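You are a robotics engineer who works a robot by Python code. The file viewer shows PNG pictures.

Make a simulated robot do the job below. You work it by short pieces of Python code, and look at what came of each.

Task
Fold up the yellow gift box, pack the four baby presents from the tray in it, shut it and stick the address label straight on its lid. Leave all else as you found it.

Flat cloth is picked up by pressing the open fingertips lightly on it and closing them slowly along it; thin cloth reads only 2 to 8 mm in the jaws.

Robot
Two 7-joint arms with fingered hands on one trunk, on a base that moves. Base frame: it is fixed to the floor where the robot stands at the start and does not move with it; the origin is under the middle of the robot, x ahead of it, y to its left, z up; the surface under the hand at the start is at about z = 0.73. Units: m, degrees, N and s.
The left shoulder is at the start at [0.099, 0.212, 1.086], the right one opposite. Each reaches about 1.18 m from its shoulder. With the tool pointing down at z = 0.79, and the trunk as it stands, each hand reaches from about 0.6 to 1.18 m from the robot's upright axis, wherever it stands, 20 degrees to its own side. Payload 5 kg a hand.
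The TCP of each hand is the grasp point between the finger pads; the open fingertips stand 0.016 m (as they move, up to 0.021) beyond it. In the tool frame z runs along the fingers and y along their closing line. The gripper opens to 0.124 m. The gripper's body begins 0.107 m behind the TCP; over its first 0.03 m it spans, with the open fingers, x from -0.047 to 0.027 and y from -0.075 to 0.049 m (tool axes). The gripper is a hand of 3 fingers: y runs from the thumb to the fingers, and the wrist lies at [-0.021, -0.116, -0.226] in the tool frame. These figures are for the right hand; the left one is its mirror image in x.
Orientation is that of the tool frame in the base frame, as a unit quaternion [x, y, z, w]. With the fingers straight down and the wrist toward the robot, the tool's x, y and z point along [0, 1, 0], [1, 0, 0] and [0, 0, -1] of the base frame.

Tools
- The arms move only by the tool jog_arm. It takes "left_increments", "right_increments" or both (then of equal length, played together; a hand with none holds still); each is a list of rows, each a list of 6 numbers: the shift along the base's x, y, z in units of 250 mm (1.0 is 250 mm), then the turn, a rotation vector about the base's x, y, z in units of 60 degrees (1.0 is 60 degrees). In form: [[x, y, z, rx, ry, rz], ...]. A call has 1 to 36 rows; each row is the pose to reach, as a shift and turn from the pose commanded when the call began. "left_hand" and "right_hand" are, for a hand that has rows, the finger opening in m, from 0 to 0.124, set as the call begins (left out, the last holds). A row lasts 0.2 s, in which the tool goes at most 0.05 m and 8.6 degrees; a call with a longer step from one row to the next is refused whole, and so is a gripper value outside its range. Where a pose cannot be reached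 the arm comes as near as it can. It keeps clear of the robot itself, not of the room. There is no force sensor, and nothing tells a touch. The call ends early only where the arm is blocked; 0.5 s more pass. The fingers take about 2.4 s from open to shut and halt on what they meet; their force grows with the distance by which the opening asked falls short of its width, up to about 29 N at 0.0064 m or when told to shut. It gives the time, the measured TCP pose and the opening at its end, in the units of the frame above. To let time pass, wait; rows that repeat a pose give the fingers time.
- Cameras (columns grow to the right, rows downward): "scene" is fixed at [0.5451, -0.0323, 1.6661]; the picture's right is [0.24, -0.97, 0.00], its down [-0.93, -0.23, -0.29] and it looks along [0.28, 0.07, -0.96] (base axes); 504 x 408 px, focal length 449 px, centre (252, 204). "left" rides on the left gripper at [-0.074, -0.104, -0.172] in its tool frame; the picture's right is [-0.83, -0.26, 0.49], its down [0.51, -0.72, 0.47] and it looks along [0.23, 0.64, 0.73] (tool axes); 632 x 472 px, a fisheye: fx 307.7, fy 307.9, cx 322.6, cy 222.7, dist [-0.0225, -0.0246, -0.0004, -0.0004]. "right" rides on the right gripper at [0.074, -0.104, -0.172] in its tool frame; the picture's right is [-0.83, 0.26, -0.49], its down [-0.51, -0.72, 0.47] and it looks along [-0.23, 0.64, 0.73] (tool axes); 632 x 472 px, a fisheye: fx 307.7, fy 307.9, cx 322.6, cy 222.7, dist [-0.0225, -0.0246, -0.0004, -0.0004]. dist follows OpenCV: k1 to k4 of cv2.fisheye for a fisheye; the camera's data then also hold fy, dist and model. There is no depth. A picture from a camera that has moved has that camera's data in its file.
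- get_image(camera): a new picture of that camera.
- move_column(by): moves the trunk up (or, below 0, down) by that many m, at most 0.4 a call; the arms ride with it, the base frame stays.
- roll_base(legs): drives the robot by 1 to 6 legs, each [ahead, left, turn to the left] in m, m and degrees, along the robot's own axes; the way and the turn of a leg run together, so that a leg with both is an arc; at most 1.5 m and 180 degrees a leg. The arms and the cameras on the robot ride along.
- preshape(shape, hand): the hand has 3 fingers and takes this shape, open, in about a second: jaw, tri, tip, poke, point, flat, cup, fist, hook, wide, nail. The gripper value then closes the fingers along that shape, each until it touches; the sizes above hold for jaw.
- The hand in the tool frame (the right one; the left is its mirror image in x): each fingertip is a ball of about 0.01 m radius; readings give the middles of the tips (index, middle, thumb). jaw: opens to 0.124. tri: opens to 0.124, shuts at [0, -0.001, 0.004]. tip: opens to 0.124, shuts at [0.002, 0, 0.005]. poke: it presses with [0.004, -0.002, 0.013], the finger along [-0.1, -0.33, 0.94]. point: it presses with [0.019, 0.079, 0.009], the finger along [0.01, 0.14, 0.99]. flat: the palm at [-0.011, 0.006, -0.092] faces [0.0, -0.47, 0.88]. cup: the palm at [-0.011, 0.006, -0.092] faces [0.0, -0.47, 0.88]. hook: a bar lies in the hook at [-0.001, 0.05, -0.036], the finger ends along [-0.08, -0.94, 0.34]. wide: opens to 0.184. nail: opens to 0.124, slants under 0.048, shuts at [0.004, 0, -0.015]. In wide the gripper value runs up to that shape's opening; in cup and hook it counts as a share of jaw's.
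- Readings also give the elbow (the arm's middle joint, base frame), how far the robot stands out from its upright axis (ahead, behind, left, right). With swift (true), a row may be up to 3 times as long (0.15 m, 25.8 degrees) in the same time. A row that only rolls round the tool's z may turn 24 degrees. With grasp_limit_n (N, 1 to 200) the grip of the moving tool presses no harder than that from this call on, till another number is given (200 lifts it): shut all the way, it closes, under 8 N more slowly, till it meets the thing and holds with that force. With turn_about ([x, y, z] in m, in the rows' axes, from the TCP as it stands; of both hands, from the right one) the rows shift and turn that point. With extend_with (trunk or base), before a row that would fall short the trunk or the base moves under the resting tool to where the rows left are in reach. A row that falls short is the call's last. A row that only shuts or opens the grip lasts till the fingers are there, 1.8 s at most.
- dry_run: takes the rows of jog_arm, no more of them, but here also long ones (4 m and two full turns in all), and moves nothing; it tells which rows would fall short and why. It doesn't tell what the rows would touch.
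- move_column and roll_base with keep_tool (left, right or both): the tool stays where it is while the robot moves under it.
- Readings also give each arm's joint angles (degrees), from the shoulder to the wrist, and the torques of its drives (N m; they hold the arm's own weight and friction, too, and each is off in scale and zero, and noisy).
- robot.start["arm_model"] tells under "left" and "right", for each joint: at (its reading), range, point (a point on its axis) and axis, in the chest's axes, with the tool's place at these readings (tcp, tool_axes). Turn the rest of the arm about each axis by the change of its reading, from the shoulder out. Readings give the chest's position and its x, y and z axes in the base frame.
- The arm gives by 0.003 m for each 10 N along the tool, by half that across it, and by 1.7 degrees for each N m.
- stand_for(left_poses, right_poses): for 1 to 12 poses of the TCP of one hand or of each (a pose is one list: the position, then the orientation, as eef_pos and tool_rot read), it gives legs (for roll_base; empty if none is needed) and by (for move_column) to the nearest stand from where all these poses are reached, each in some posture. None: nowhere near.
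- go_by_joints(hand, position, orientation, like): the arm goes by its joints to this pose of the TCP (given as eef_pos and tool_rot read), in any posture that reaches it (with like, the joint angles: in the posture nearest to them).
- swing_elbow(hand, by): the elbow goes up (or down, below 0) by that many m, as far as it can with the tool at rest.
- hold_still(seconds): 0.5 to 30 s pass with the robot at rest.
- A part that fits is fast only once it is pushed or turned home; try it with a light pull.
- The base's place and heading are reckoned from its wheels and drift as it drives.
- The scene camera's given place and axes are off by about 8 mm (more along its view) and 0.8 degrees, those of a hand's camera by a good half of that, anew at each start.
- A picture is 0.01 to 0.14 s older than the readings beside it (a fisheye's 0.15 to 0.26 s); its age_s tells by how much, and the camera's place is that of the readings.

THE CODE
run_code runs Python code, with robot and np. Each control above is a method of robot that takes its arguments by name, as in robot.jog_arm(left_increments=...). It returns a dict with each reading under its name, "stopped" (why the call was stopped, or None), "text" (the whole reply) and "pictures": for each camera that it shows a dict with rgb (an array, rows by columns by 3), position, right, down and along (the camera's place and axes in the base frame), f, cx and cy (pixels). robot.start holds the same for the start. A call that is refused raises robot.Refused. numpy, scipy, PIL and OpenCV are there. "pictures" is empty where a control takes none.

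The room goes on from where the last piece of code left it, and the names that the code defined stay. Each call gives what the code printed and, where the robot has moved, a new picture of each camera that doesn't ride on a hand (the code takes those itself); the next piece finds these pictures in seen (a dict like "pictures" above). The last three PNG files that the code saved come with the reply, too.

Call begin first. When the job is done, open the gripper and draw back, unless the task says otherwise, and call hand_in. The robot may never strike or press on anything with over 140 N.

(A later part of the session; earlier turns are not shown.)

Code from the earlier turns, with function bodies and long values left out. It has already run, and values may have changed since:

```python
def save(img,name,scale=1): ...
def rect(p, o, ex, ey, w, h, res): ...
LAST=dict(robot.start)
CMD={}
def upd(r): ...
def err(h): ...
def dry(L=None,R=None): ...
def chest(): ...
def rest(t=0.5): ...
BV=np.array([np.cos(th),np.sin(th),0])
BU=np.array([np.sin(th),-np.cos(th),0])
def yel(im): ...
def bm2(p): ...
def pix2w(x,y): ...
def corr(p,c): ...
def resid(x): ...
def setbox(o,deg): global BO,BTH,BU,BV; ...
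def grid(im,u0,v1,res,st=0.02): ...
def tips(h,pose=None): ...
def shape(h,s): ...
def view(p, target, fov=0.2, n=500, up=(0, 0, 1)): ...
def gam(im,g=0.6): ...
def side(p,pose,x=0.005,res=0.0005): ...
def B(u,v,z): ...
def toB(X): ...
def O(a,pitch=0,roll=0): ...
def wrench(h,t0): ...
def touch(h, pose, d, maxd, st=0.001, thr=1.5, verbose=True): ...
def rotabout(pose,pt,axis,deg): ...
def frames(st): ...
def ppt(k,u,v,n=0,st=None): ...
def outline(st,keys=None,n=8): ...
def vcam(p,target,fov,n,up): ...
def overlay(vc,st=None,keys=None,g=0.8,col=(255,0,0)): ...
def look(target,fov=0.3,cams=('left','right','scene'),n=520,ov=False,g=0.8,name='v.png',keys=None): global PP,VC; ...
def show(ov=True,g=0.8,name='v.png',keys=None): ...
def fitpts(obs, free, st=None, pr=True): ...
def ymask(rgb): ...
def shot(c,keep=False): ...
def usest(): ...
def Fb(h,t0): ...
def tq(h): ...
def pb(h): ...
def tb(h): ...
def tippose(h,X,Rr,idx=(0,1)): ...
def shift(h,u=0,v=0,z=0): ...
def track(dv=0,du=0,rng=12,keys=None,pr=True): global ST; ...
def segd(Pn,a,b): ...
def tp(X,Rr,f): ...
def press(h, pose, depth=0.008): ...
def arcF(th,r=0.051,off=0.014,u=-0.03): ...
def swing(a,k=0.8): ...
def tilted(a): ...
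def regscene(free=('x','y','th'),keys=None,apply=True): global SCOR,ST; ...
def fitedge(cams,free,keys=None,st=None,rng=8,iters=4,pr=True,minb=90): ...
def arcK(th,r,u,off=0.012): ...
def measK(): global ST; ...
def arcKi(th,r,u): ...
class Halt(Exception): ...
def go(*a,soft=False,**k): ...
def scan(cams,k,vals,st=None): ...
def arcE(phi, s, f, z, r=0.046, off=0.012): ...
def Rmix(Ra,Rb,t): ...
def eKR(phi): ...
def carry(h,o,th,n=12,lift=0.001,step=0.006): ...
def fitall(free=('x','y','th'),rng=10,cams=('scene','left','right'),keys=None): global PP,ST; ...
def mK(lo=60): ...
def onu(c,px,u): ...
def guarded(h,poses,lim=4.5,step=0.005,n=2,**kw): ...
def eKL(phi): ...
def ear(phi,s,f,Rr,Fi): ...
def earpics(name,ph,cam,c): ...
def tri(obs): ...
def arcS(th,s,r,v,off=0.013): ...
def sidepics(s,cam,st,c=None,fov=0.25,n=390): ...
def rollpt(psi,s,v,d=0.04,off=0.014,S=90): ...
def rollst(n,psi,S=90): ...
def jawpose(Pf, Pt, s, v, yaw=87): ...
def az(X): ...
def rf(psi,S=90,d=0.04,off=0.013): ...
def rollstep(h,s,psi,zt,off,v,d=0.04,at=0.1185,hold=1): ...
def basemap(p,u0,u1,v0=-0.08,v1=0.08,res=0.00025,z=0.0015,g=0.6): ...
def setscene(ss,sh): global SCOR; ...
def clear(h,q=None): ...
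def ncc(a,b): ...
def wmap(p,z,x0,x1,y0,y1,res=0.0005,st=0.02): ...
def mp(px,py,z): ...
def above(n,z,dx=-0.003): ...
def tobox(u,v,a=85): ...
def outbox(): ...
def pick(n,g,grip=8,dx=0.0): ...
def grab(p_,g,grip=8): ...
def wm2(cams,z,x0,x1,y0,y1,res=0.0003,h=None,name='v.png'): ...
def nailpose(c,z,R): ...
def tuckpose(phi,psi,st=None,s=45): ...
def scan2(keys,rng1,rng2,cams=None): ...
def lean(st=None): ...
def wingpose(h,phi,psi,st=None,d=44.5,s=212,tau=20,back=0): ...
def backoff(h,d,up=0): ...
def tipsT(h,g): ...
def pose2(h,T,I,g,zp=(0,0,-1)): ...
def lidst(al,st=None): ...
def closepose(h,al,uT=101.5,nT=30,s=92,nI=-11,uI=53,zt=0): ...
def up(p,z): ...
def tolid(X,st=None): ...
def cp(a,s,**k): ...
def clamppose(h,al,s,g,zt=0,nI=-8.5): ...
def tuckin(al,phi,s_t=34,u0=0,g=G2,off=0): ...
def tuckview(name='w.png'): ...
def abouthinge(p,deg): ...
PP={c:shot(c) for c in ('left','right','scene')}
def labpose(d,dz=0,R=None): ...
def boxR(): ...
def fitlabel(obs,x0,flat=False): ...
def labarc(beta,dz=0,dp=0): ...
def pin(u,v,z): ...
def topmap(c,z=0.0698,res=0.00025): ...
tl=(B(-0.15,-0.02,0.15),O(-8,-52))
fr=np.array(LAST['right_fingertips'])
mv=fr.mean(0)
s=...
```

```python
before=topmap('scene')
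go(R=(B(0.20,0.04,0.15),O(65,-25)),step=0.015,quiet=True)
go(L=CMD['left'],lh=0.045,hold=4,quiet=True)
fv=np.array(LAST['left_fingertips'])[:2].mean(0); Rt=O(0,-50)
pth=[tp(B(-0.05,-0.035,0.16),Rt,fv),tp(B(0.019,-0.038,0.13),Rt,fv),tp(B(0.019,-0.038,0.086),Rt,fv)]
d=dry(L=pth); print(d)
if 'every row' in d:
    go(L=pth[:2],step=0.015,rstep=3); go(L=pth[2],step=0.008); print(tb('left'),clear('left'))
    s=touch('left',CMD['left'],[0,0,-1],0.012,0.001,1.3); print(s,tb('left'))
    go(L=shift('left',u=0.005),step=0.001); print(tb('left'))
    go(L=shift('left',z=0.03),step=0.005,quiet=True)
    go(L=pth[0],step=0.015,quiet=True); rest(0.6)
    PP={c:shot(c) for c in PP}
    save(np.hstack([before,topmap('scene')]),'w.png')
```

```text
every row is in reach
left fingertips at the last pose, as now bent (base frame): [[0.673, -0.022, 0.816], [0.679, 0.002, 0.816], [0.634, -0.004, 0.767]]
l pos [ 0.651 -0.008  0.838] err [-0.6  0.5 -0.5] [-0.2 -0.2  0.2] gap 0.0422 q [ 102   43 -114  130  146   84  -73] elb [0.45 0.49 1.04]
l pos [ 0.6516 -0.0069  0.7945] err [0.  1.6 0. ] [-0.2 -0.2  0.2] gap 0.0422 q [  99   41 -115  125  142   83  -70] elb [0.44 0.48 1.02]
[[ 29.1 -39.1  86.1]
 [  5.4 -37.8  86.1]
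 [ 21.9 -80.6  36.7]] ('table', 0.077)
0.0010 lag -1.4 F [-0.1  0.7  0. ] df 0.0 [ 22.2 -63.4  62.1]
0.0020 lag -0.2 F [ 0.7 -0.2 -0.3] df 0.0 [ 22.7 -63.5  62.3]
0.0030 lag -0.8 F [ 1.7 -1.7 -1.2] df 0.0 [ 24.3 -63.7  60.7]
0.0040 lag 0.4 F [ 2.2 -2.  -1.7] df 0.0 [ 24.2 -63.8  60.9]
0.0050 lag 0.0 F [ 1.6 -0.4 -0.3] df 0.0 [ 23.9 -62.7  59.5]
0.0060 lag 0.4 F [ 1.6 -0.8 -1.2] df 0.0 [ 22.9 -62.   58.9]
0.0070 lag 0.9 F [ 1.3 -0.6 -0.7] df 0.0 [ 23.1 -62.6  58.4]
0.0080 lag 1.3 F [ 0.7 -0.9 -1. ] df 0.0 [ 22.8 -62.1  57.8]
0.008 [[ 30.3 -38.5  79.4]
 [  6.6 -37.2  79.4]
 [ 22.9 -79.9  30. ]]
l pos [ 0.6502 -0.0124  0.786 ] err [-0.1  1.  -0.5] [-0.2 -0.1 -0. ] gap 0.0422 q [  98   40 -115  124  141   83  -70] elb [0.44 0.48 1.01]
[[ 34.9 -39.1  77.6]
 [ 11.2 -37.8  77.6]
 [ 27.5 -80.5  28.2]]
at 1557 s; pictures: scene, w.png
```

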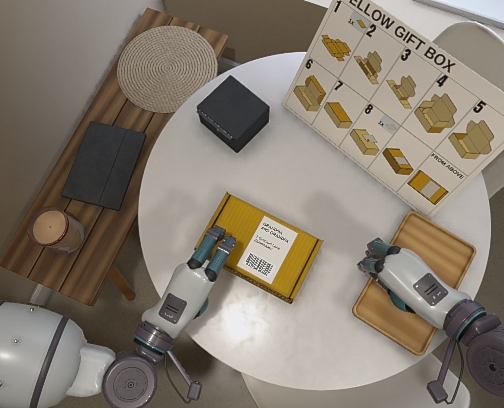

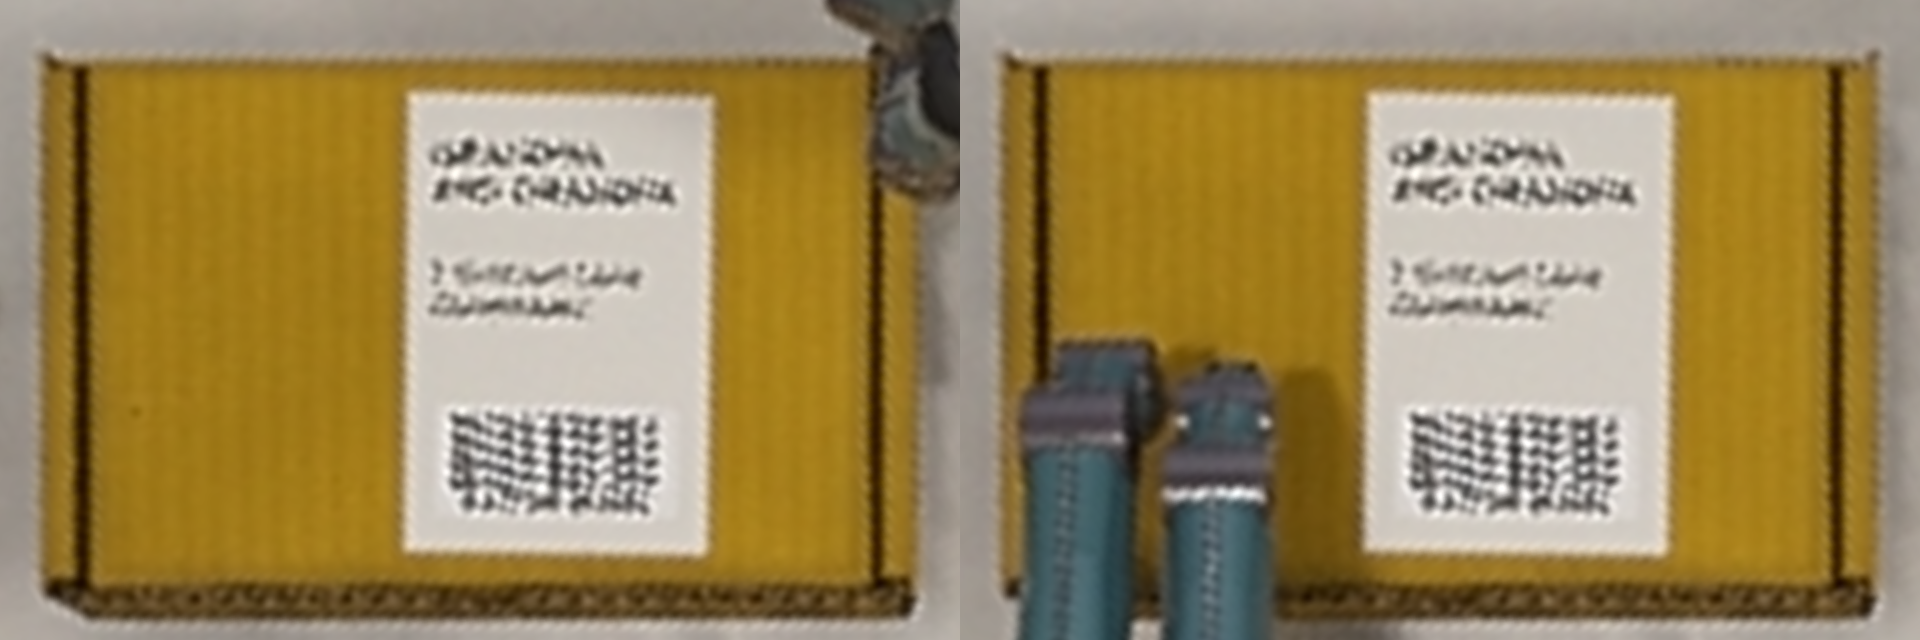

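```python
go(L=pth[1:],step=0.012,quiet=True)
t0=tq('left')
go(L=tp(B(0.019,-0.038,0.0752),Rt,fv),step=0.002); print(tb('left'),Fb('left',t0))
for k in range(3):
    go(L=shift('left',u=0.002),step=0.001,quiet=True); print(err('left')[0].round(1),Fb('left',t0),tb('left')[0])
go(L=shift('left',z=0.03),step=0.005,quiet=True)
go(L=[pth[0],(B(-0.15,-0.02,0.15),O(-8,-52))],step=0.015,quiet=True); rest(0.6)
PP={c:shot(c) for c in PP}
save(np.hstack([before,topmap('scene')]),'w.png')
```

```text
l pos [ 0.6508 -0.0079  0.7843] err [-0.8  0.6  0.6] [-0.1 -0.3 -0.1] gap 0.0429 q [  99   41 -116  124  141   83  -69] elb [0.45 0.48 1.02]
[[ 30.4 -39.7  75.9]
 [  7.2 -37.8  76.7]
 [ 23.4 -82.6  25.5]] [ 0.4 -0.1  2.4]
[0.5 1.5 1.3] [0.  0.8 2.1] [ 32.4 -37.5  76.5]
[-0.2  0.8  1.6] [-0.3  1.2  3. ] [ 34.3 -38.6  77. ]
[-1.6  1.4  0.8] [-0.3  0.6  2.4] [ 36.1 -40.2  76.2]
at 1569 s; pictures: scene, w.png
```

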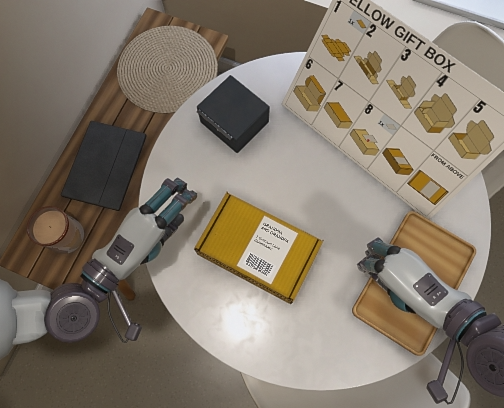

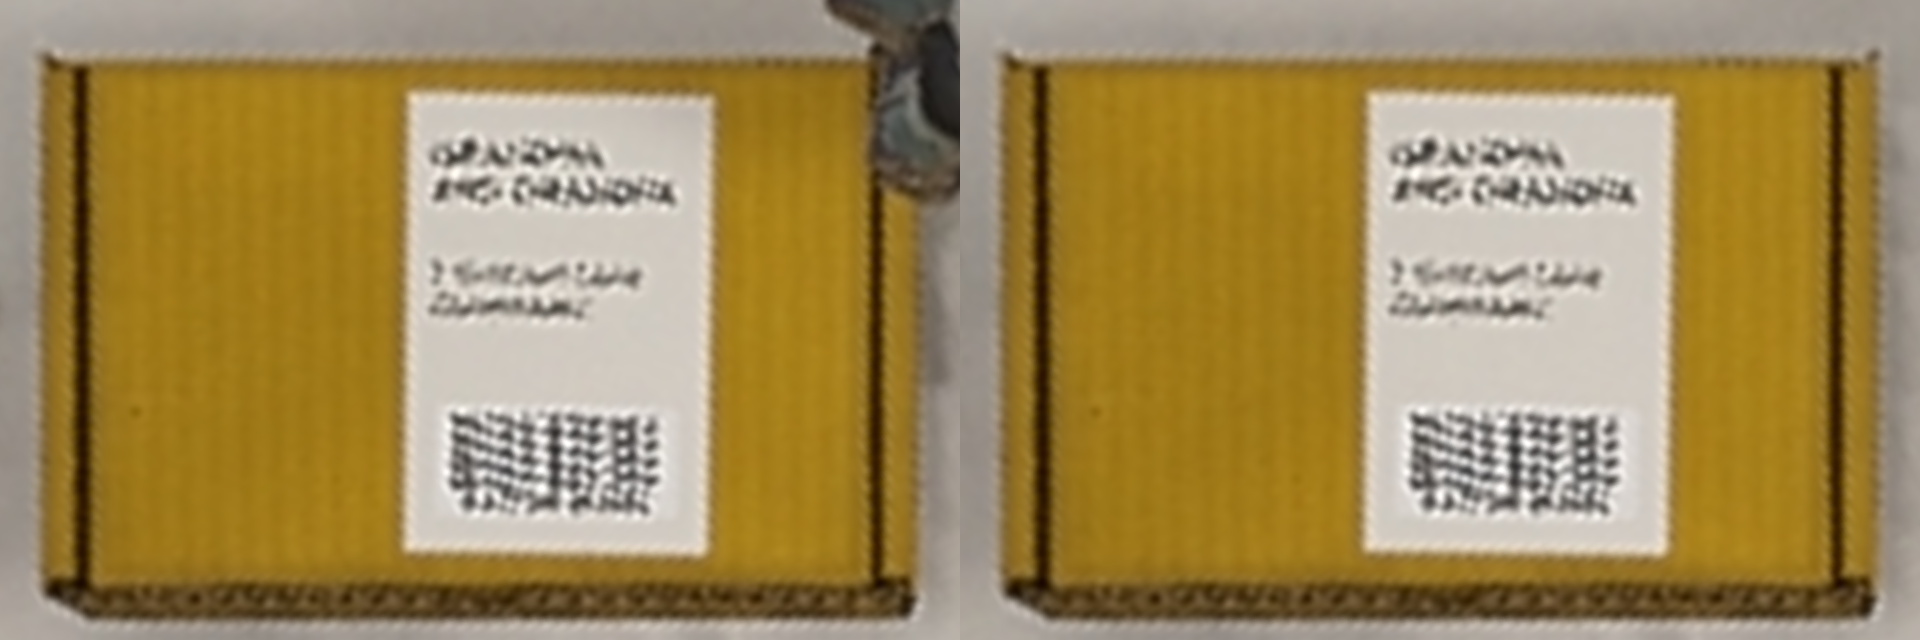

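```python
go(L=pth,step=0.012,quiet=True)
go(L=tp(B(0.019,-0.038,0.080),Rt,fv),step=0.002,quiet=True); t0=tq('left')
for z in (0.077,0.075,0.0735,0.072,0.0705):
    go(L=tp(B(0.019,-0.038,z),Rt,fv),step=0.002,quiet=True); F=Fb('left',t0); print(z,F,err('left')[0].round(1),tb('left')[:2,2])
    if F[2]>5.5 or err('left')[0][2]>2.8: break
for k in range(3):
    go(L=shift('left',u=0.002),step=0.001,quiet=True); print(err('left')[0].round(1),Fb('left',t0),tb('left')[0])
go(L=shift('left',z=0.03),step=0.005,quiet=True)
go(L=[pth[0],(B(-0.15,-0.02,0.15),O(-8,-52))],step=0.015,quiet=True); rest(0.6)
PP={c:shot(c) for c in PP}
save(np.hstack([before,topmap('scene')]),'w.png')
```

```text
0.077 [-0.4 -0.7  1.3] [-0.2  0.4  0.6] [77.6 77. ]
0.075 [-0.9 -2.4  4.1] [-0.7  0.8  1.9] [76.9 77.9]
0.0735 [ 0.8 -0.1  4.7] [-0.5  1.   1.7] [76.1 76.4]
0.072 [ 1.2 -0.8  7.3] [-1.   0.8  3. ] [75.9 76.1]
[-0.1  2.1  3.7] [-2.5  1.5  7.2] [ 31.8 -38.9  76.4]
[-0.1  1.6  3.9] [-3.1  0.5  8.8] [ 34.7 -39.2  75.8]
[0.4 3.1 3.6] [-4.8  0.9 10.1] [ 34.9 -37.9  75.3]
at 1586 s; pictures: scene, w.png
```

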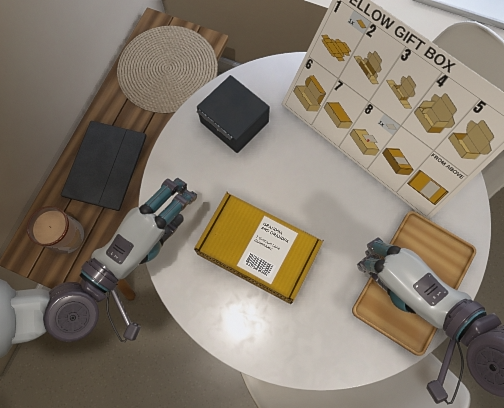

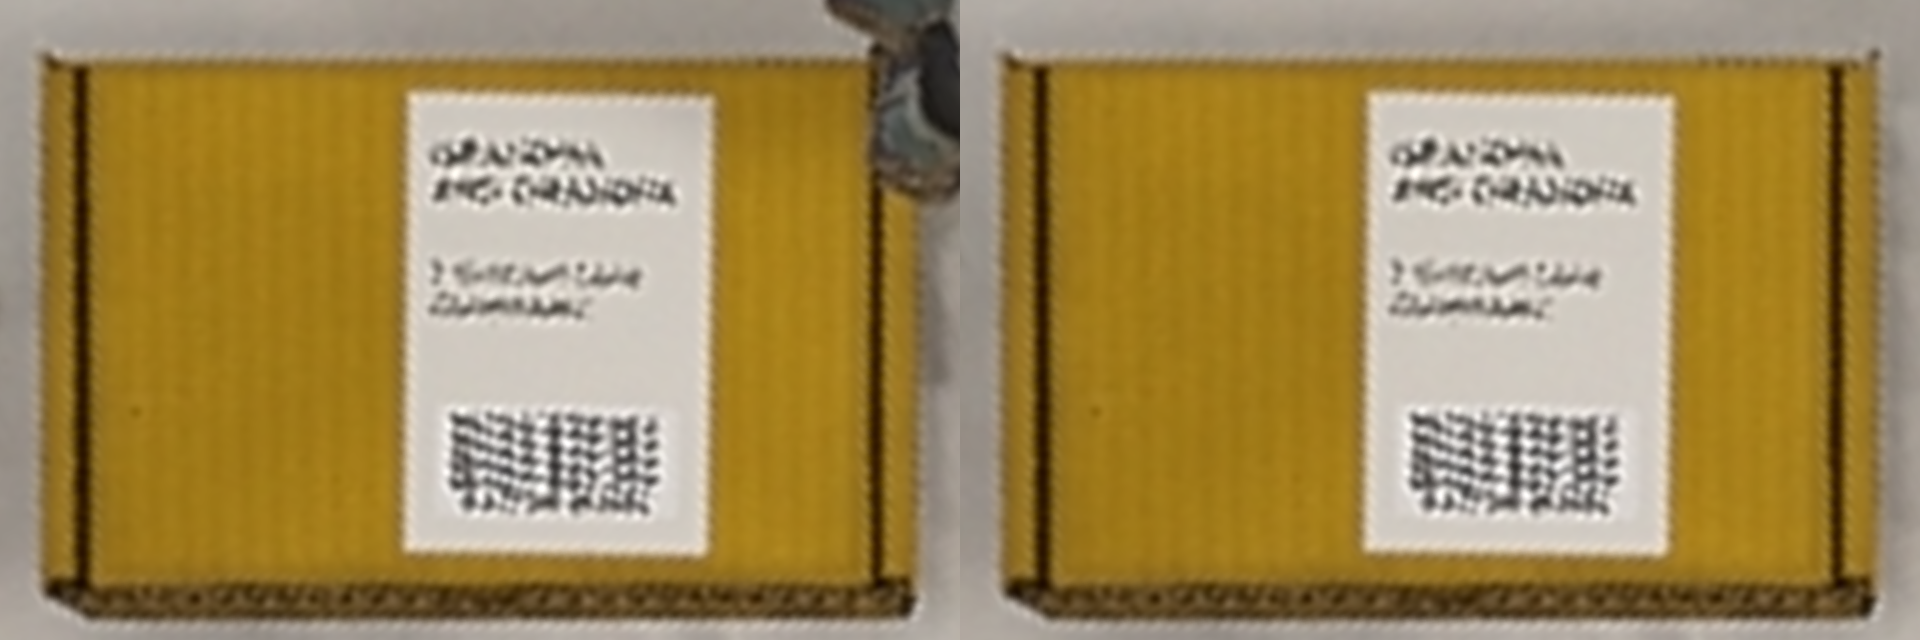

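```python
rest(0.5)
look(B(0.0,-0.03,0.06),[0.3,0.3,0.3],cams=('left','scene','right'),n=600,g=0.8,name='w.png')
tl=(B(-0.17,-0.03,0.24),O(-10,-52)); tr=(B(0.24,0.05,0.24),O(60,-25))
d=dry(L=tl,R=tr); print(d)
upd(robot.swing_elbow(hand='left',by=-0.12)); print(clear('left'))
if 'every row' in d: go(L=tl,R=tr,lh=0.11,rh=0.11,step=0.012,hold=6)
print(clear('left'),clear('right'))
rest(10)
PP={c:shot(c) for c in PP}
s0=robot.start['pictures']['scene']; print(s0['position'],PP['scene']['position'])
a=rect(s0,[1.3,0.45,0.74],[0,-1,0],[-1,0,0],1.0,0.95,0.0012); b=rect(PP['scene'],[1.3,0.45,0.74],[0,-1,0],[-1,0,0],1.0,0.95,0.0012)
save(np.hstack([a,b]),'v.png')
```

```text
every row is in reach
left fingertips at the last pose, as now bent (base frame): [[0.748, 0.154, 0.992], [0.758, 0.176, 0.992], [0.714, 0.179, 0.941]]
right fingertips at the last pose, as now bent (base frame): [[0.707, -0.235, 0.968], [0.721, -0.255, 0.968], [0.706, -0.249, 0.966]]
('handle', 0.034)
l pos [0.7301 0.1707 0.9694] err [-0.7 -0.1 -0.6] [-0.   0.2  0.3] gap 0.1124 q [ 78  72 -64 129 156  34 -84] elb [0.25 0.65 1.07]
r pos [ 0.708  -0.2465  0.9703] err [ 1.2 -0.2  0.3] [-0.1 -0.2  0.5] gap 0.1093 q [ 150   66 -131  115  -60   11  152] elb [ 0.24 -0.65  1.26]
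NEAR left ('handle', 0.02)
('handle', 0.02) ('board', 0.256)
[ 0.5451 -0.0323  1.6661] [ 0.5405 -0.0389  1.6721]
at 1602 s; pictures: scene, w.png, v.png
```

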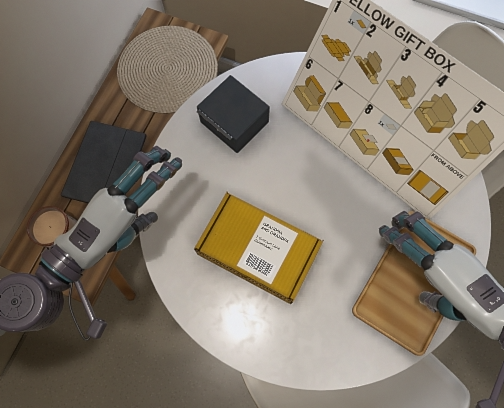

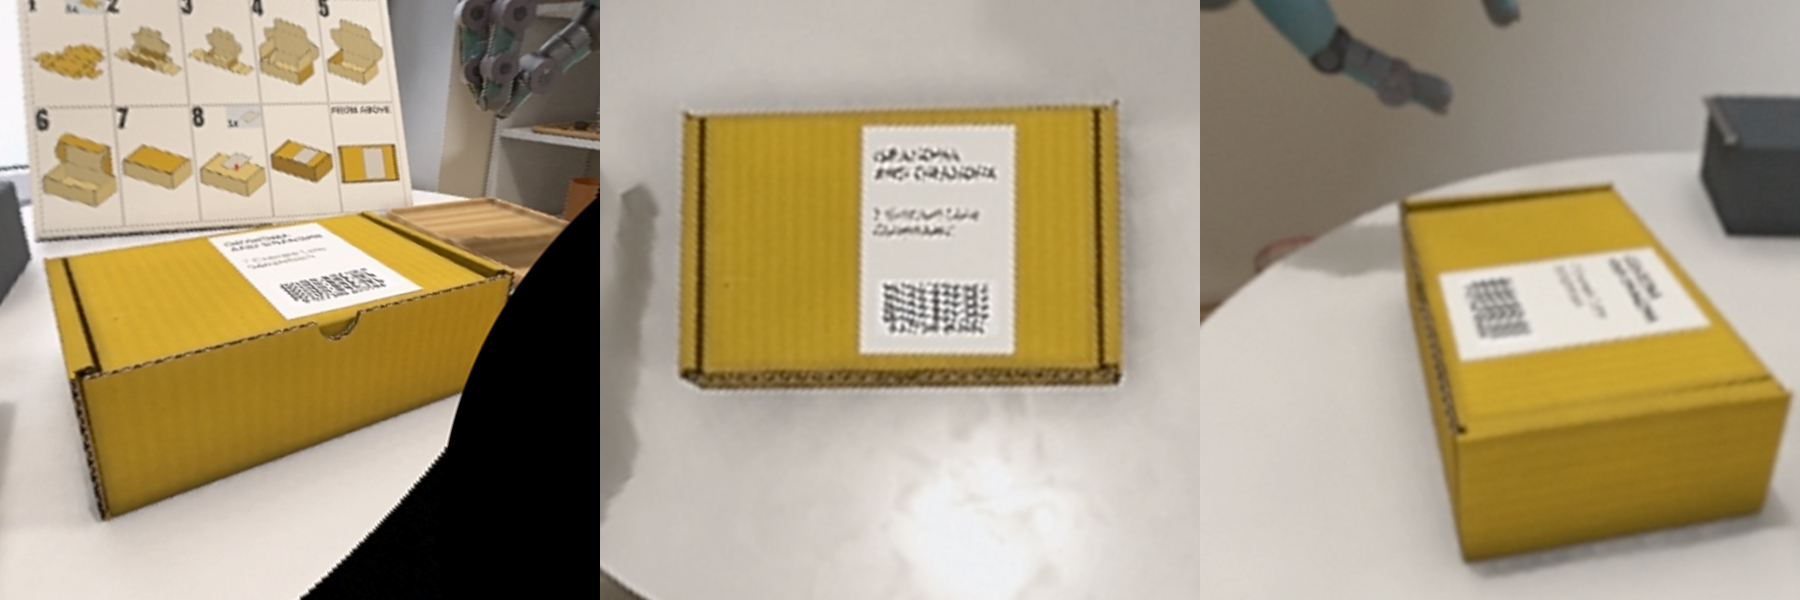

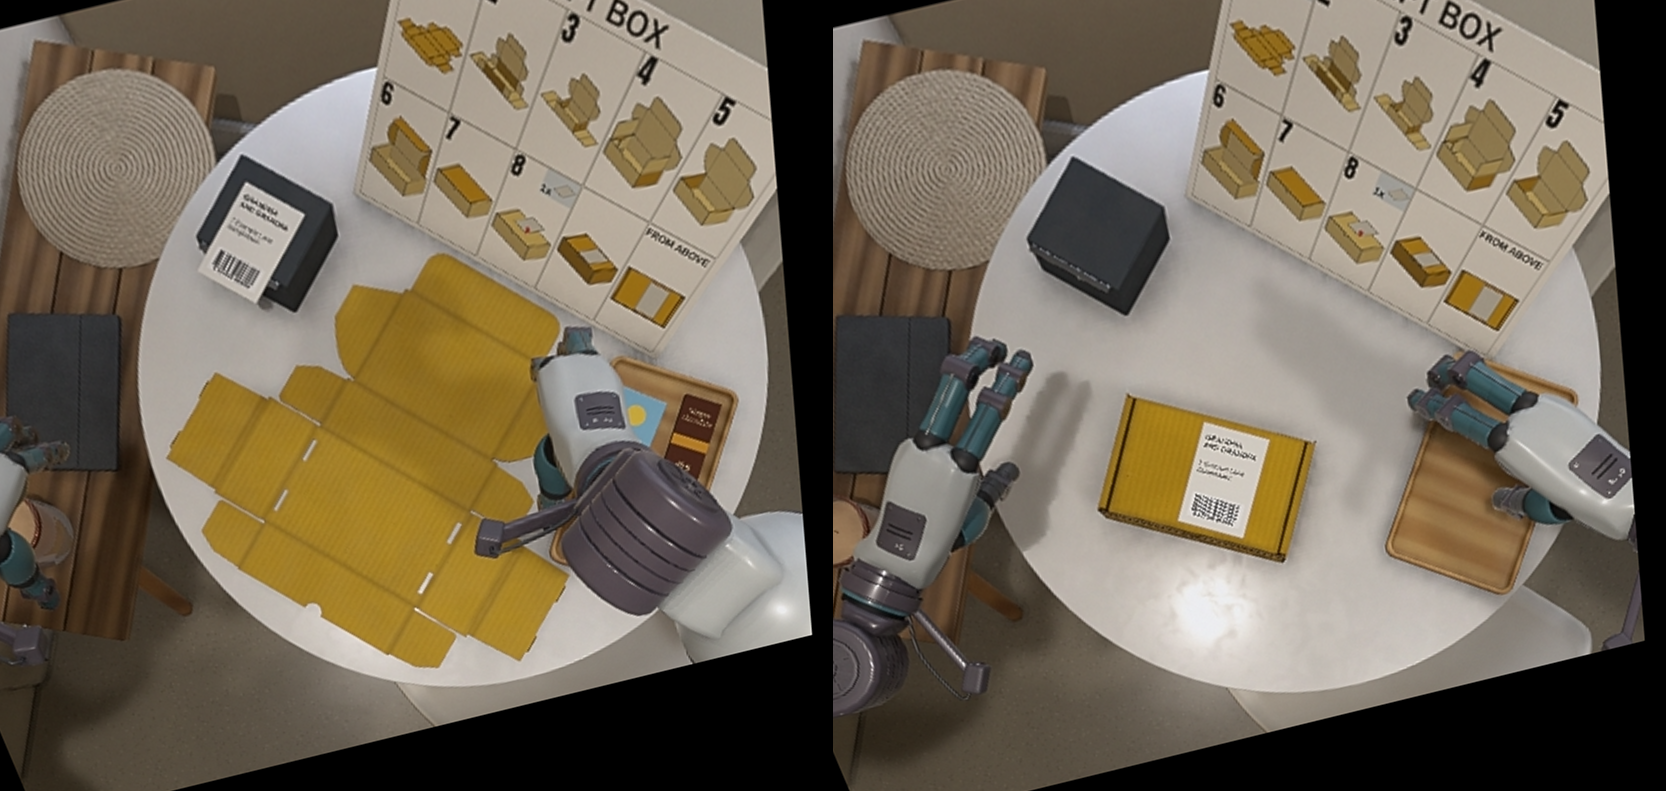

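Request:
hand_in()

```text
Handed in.
```

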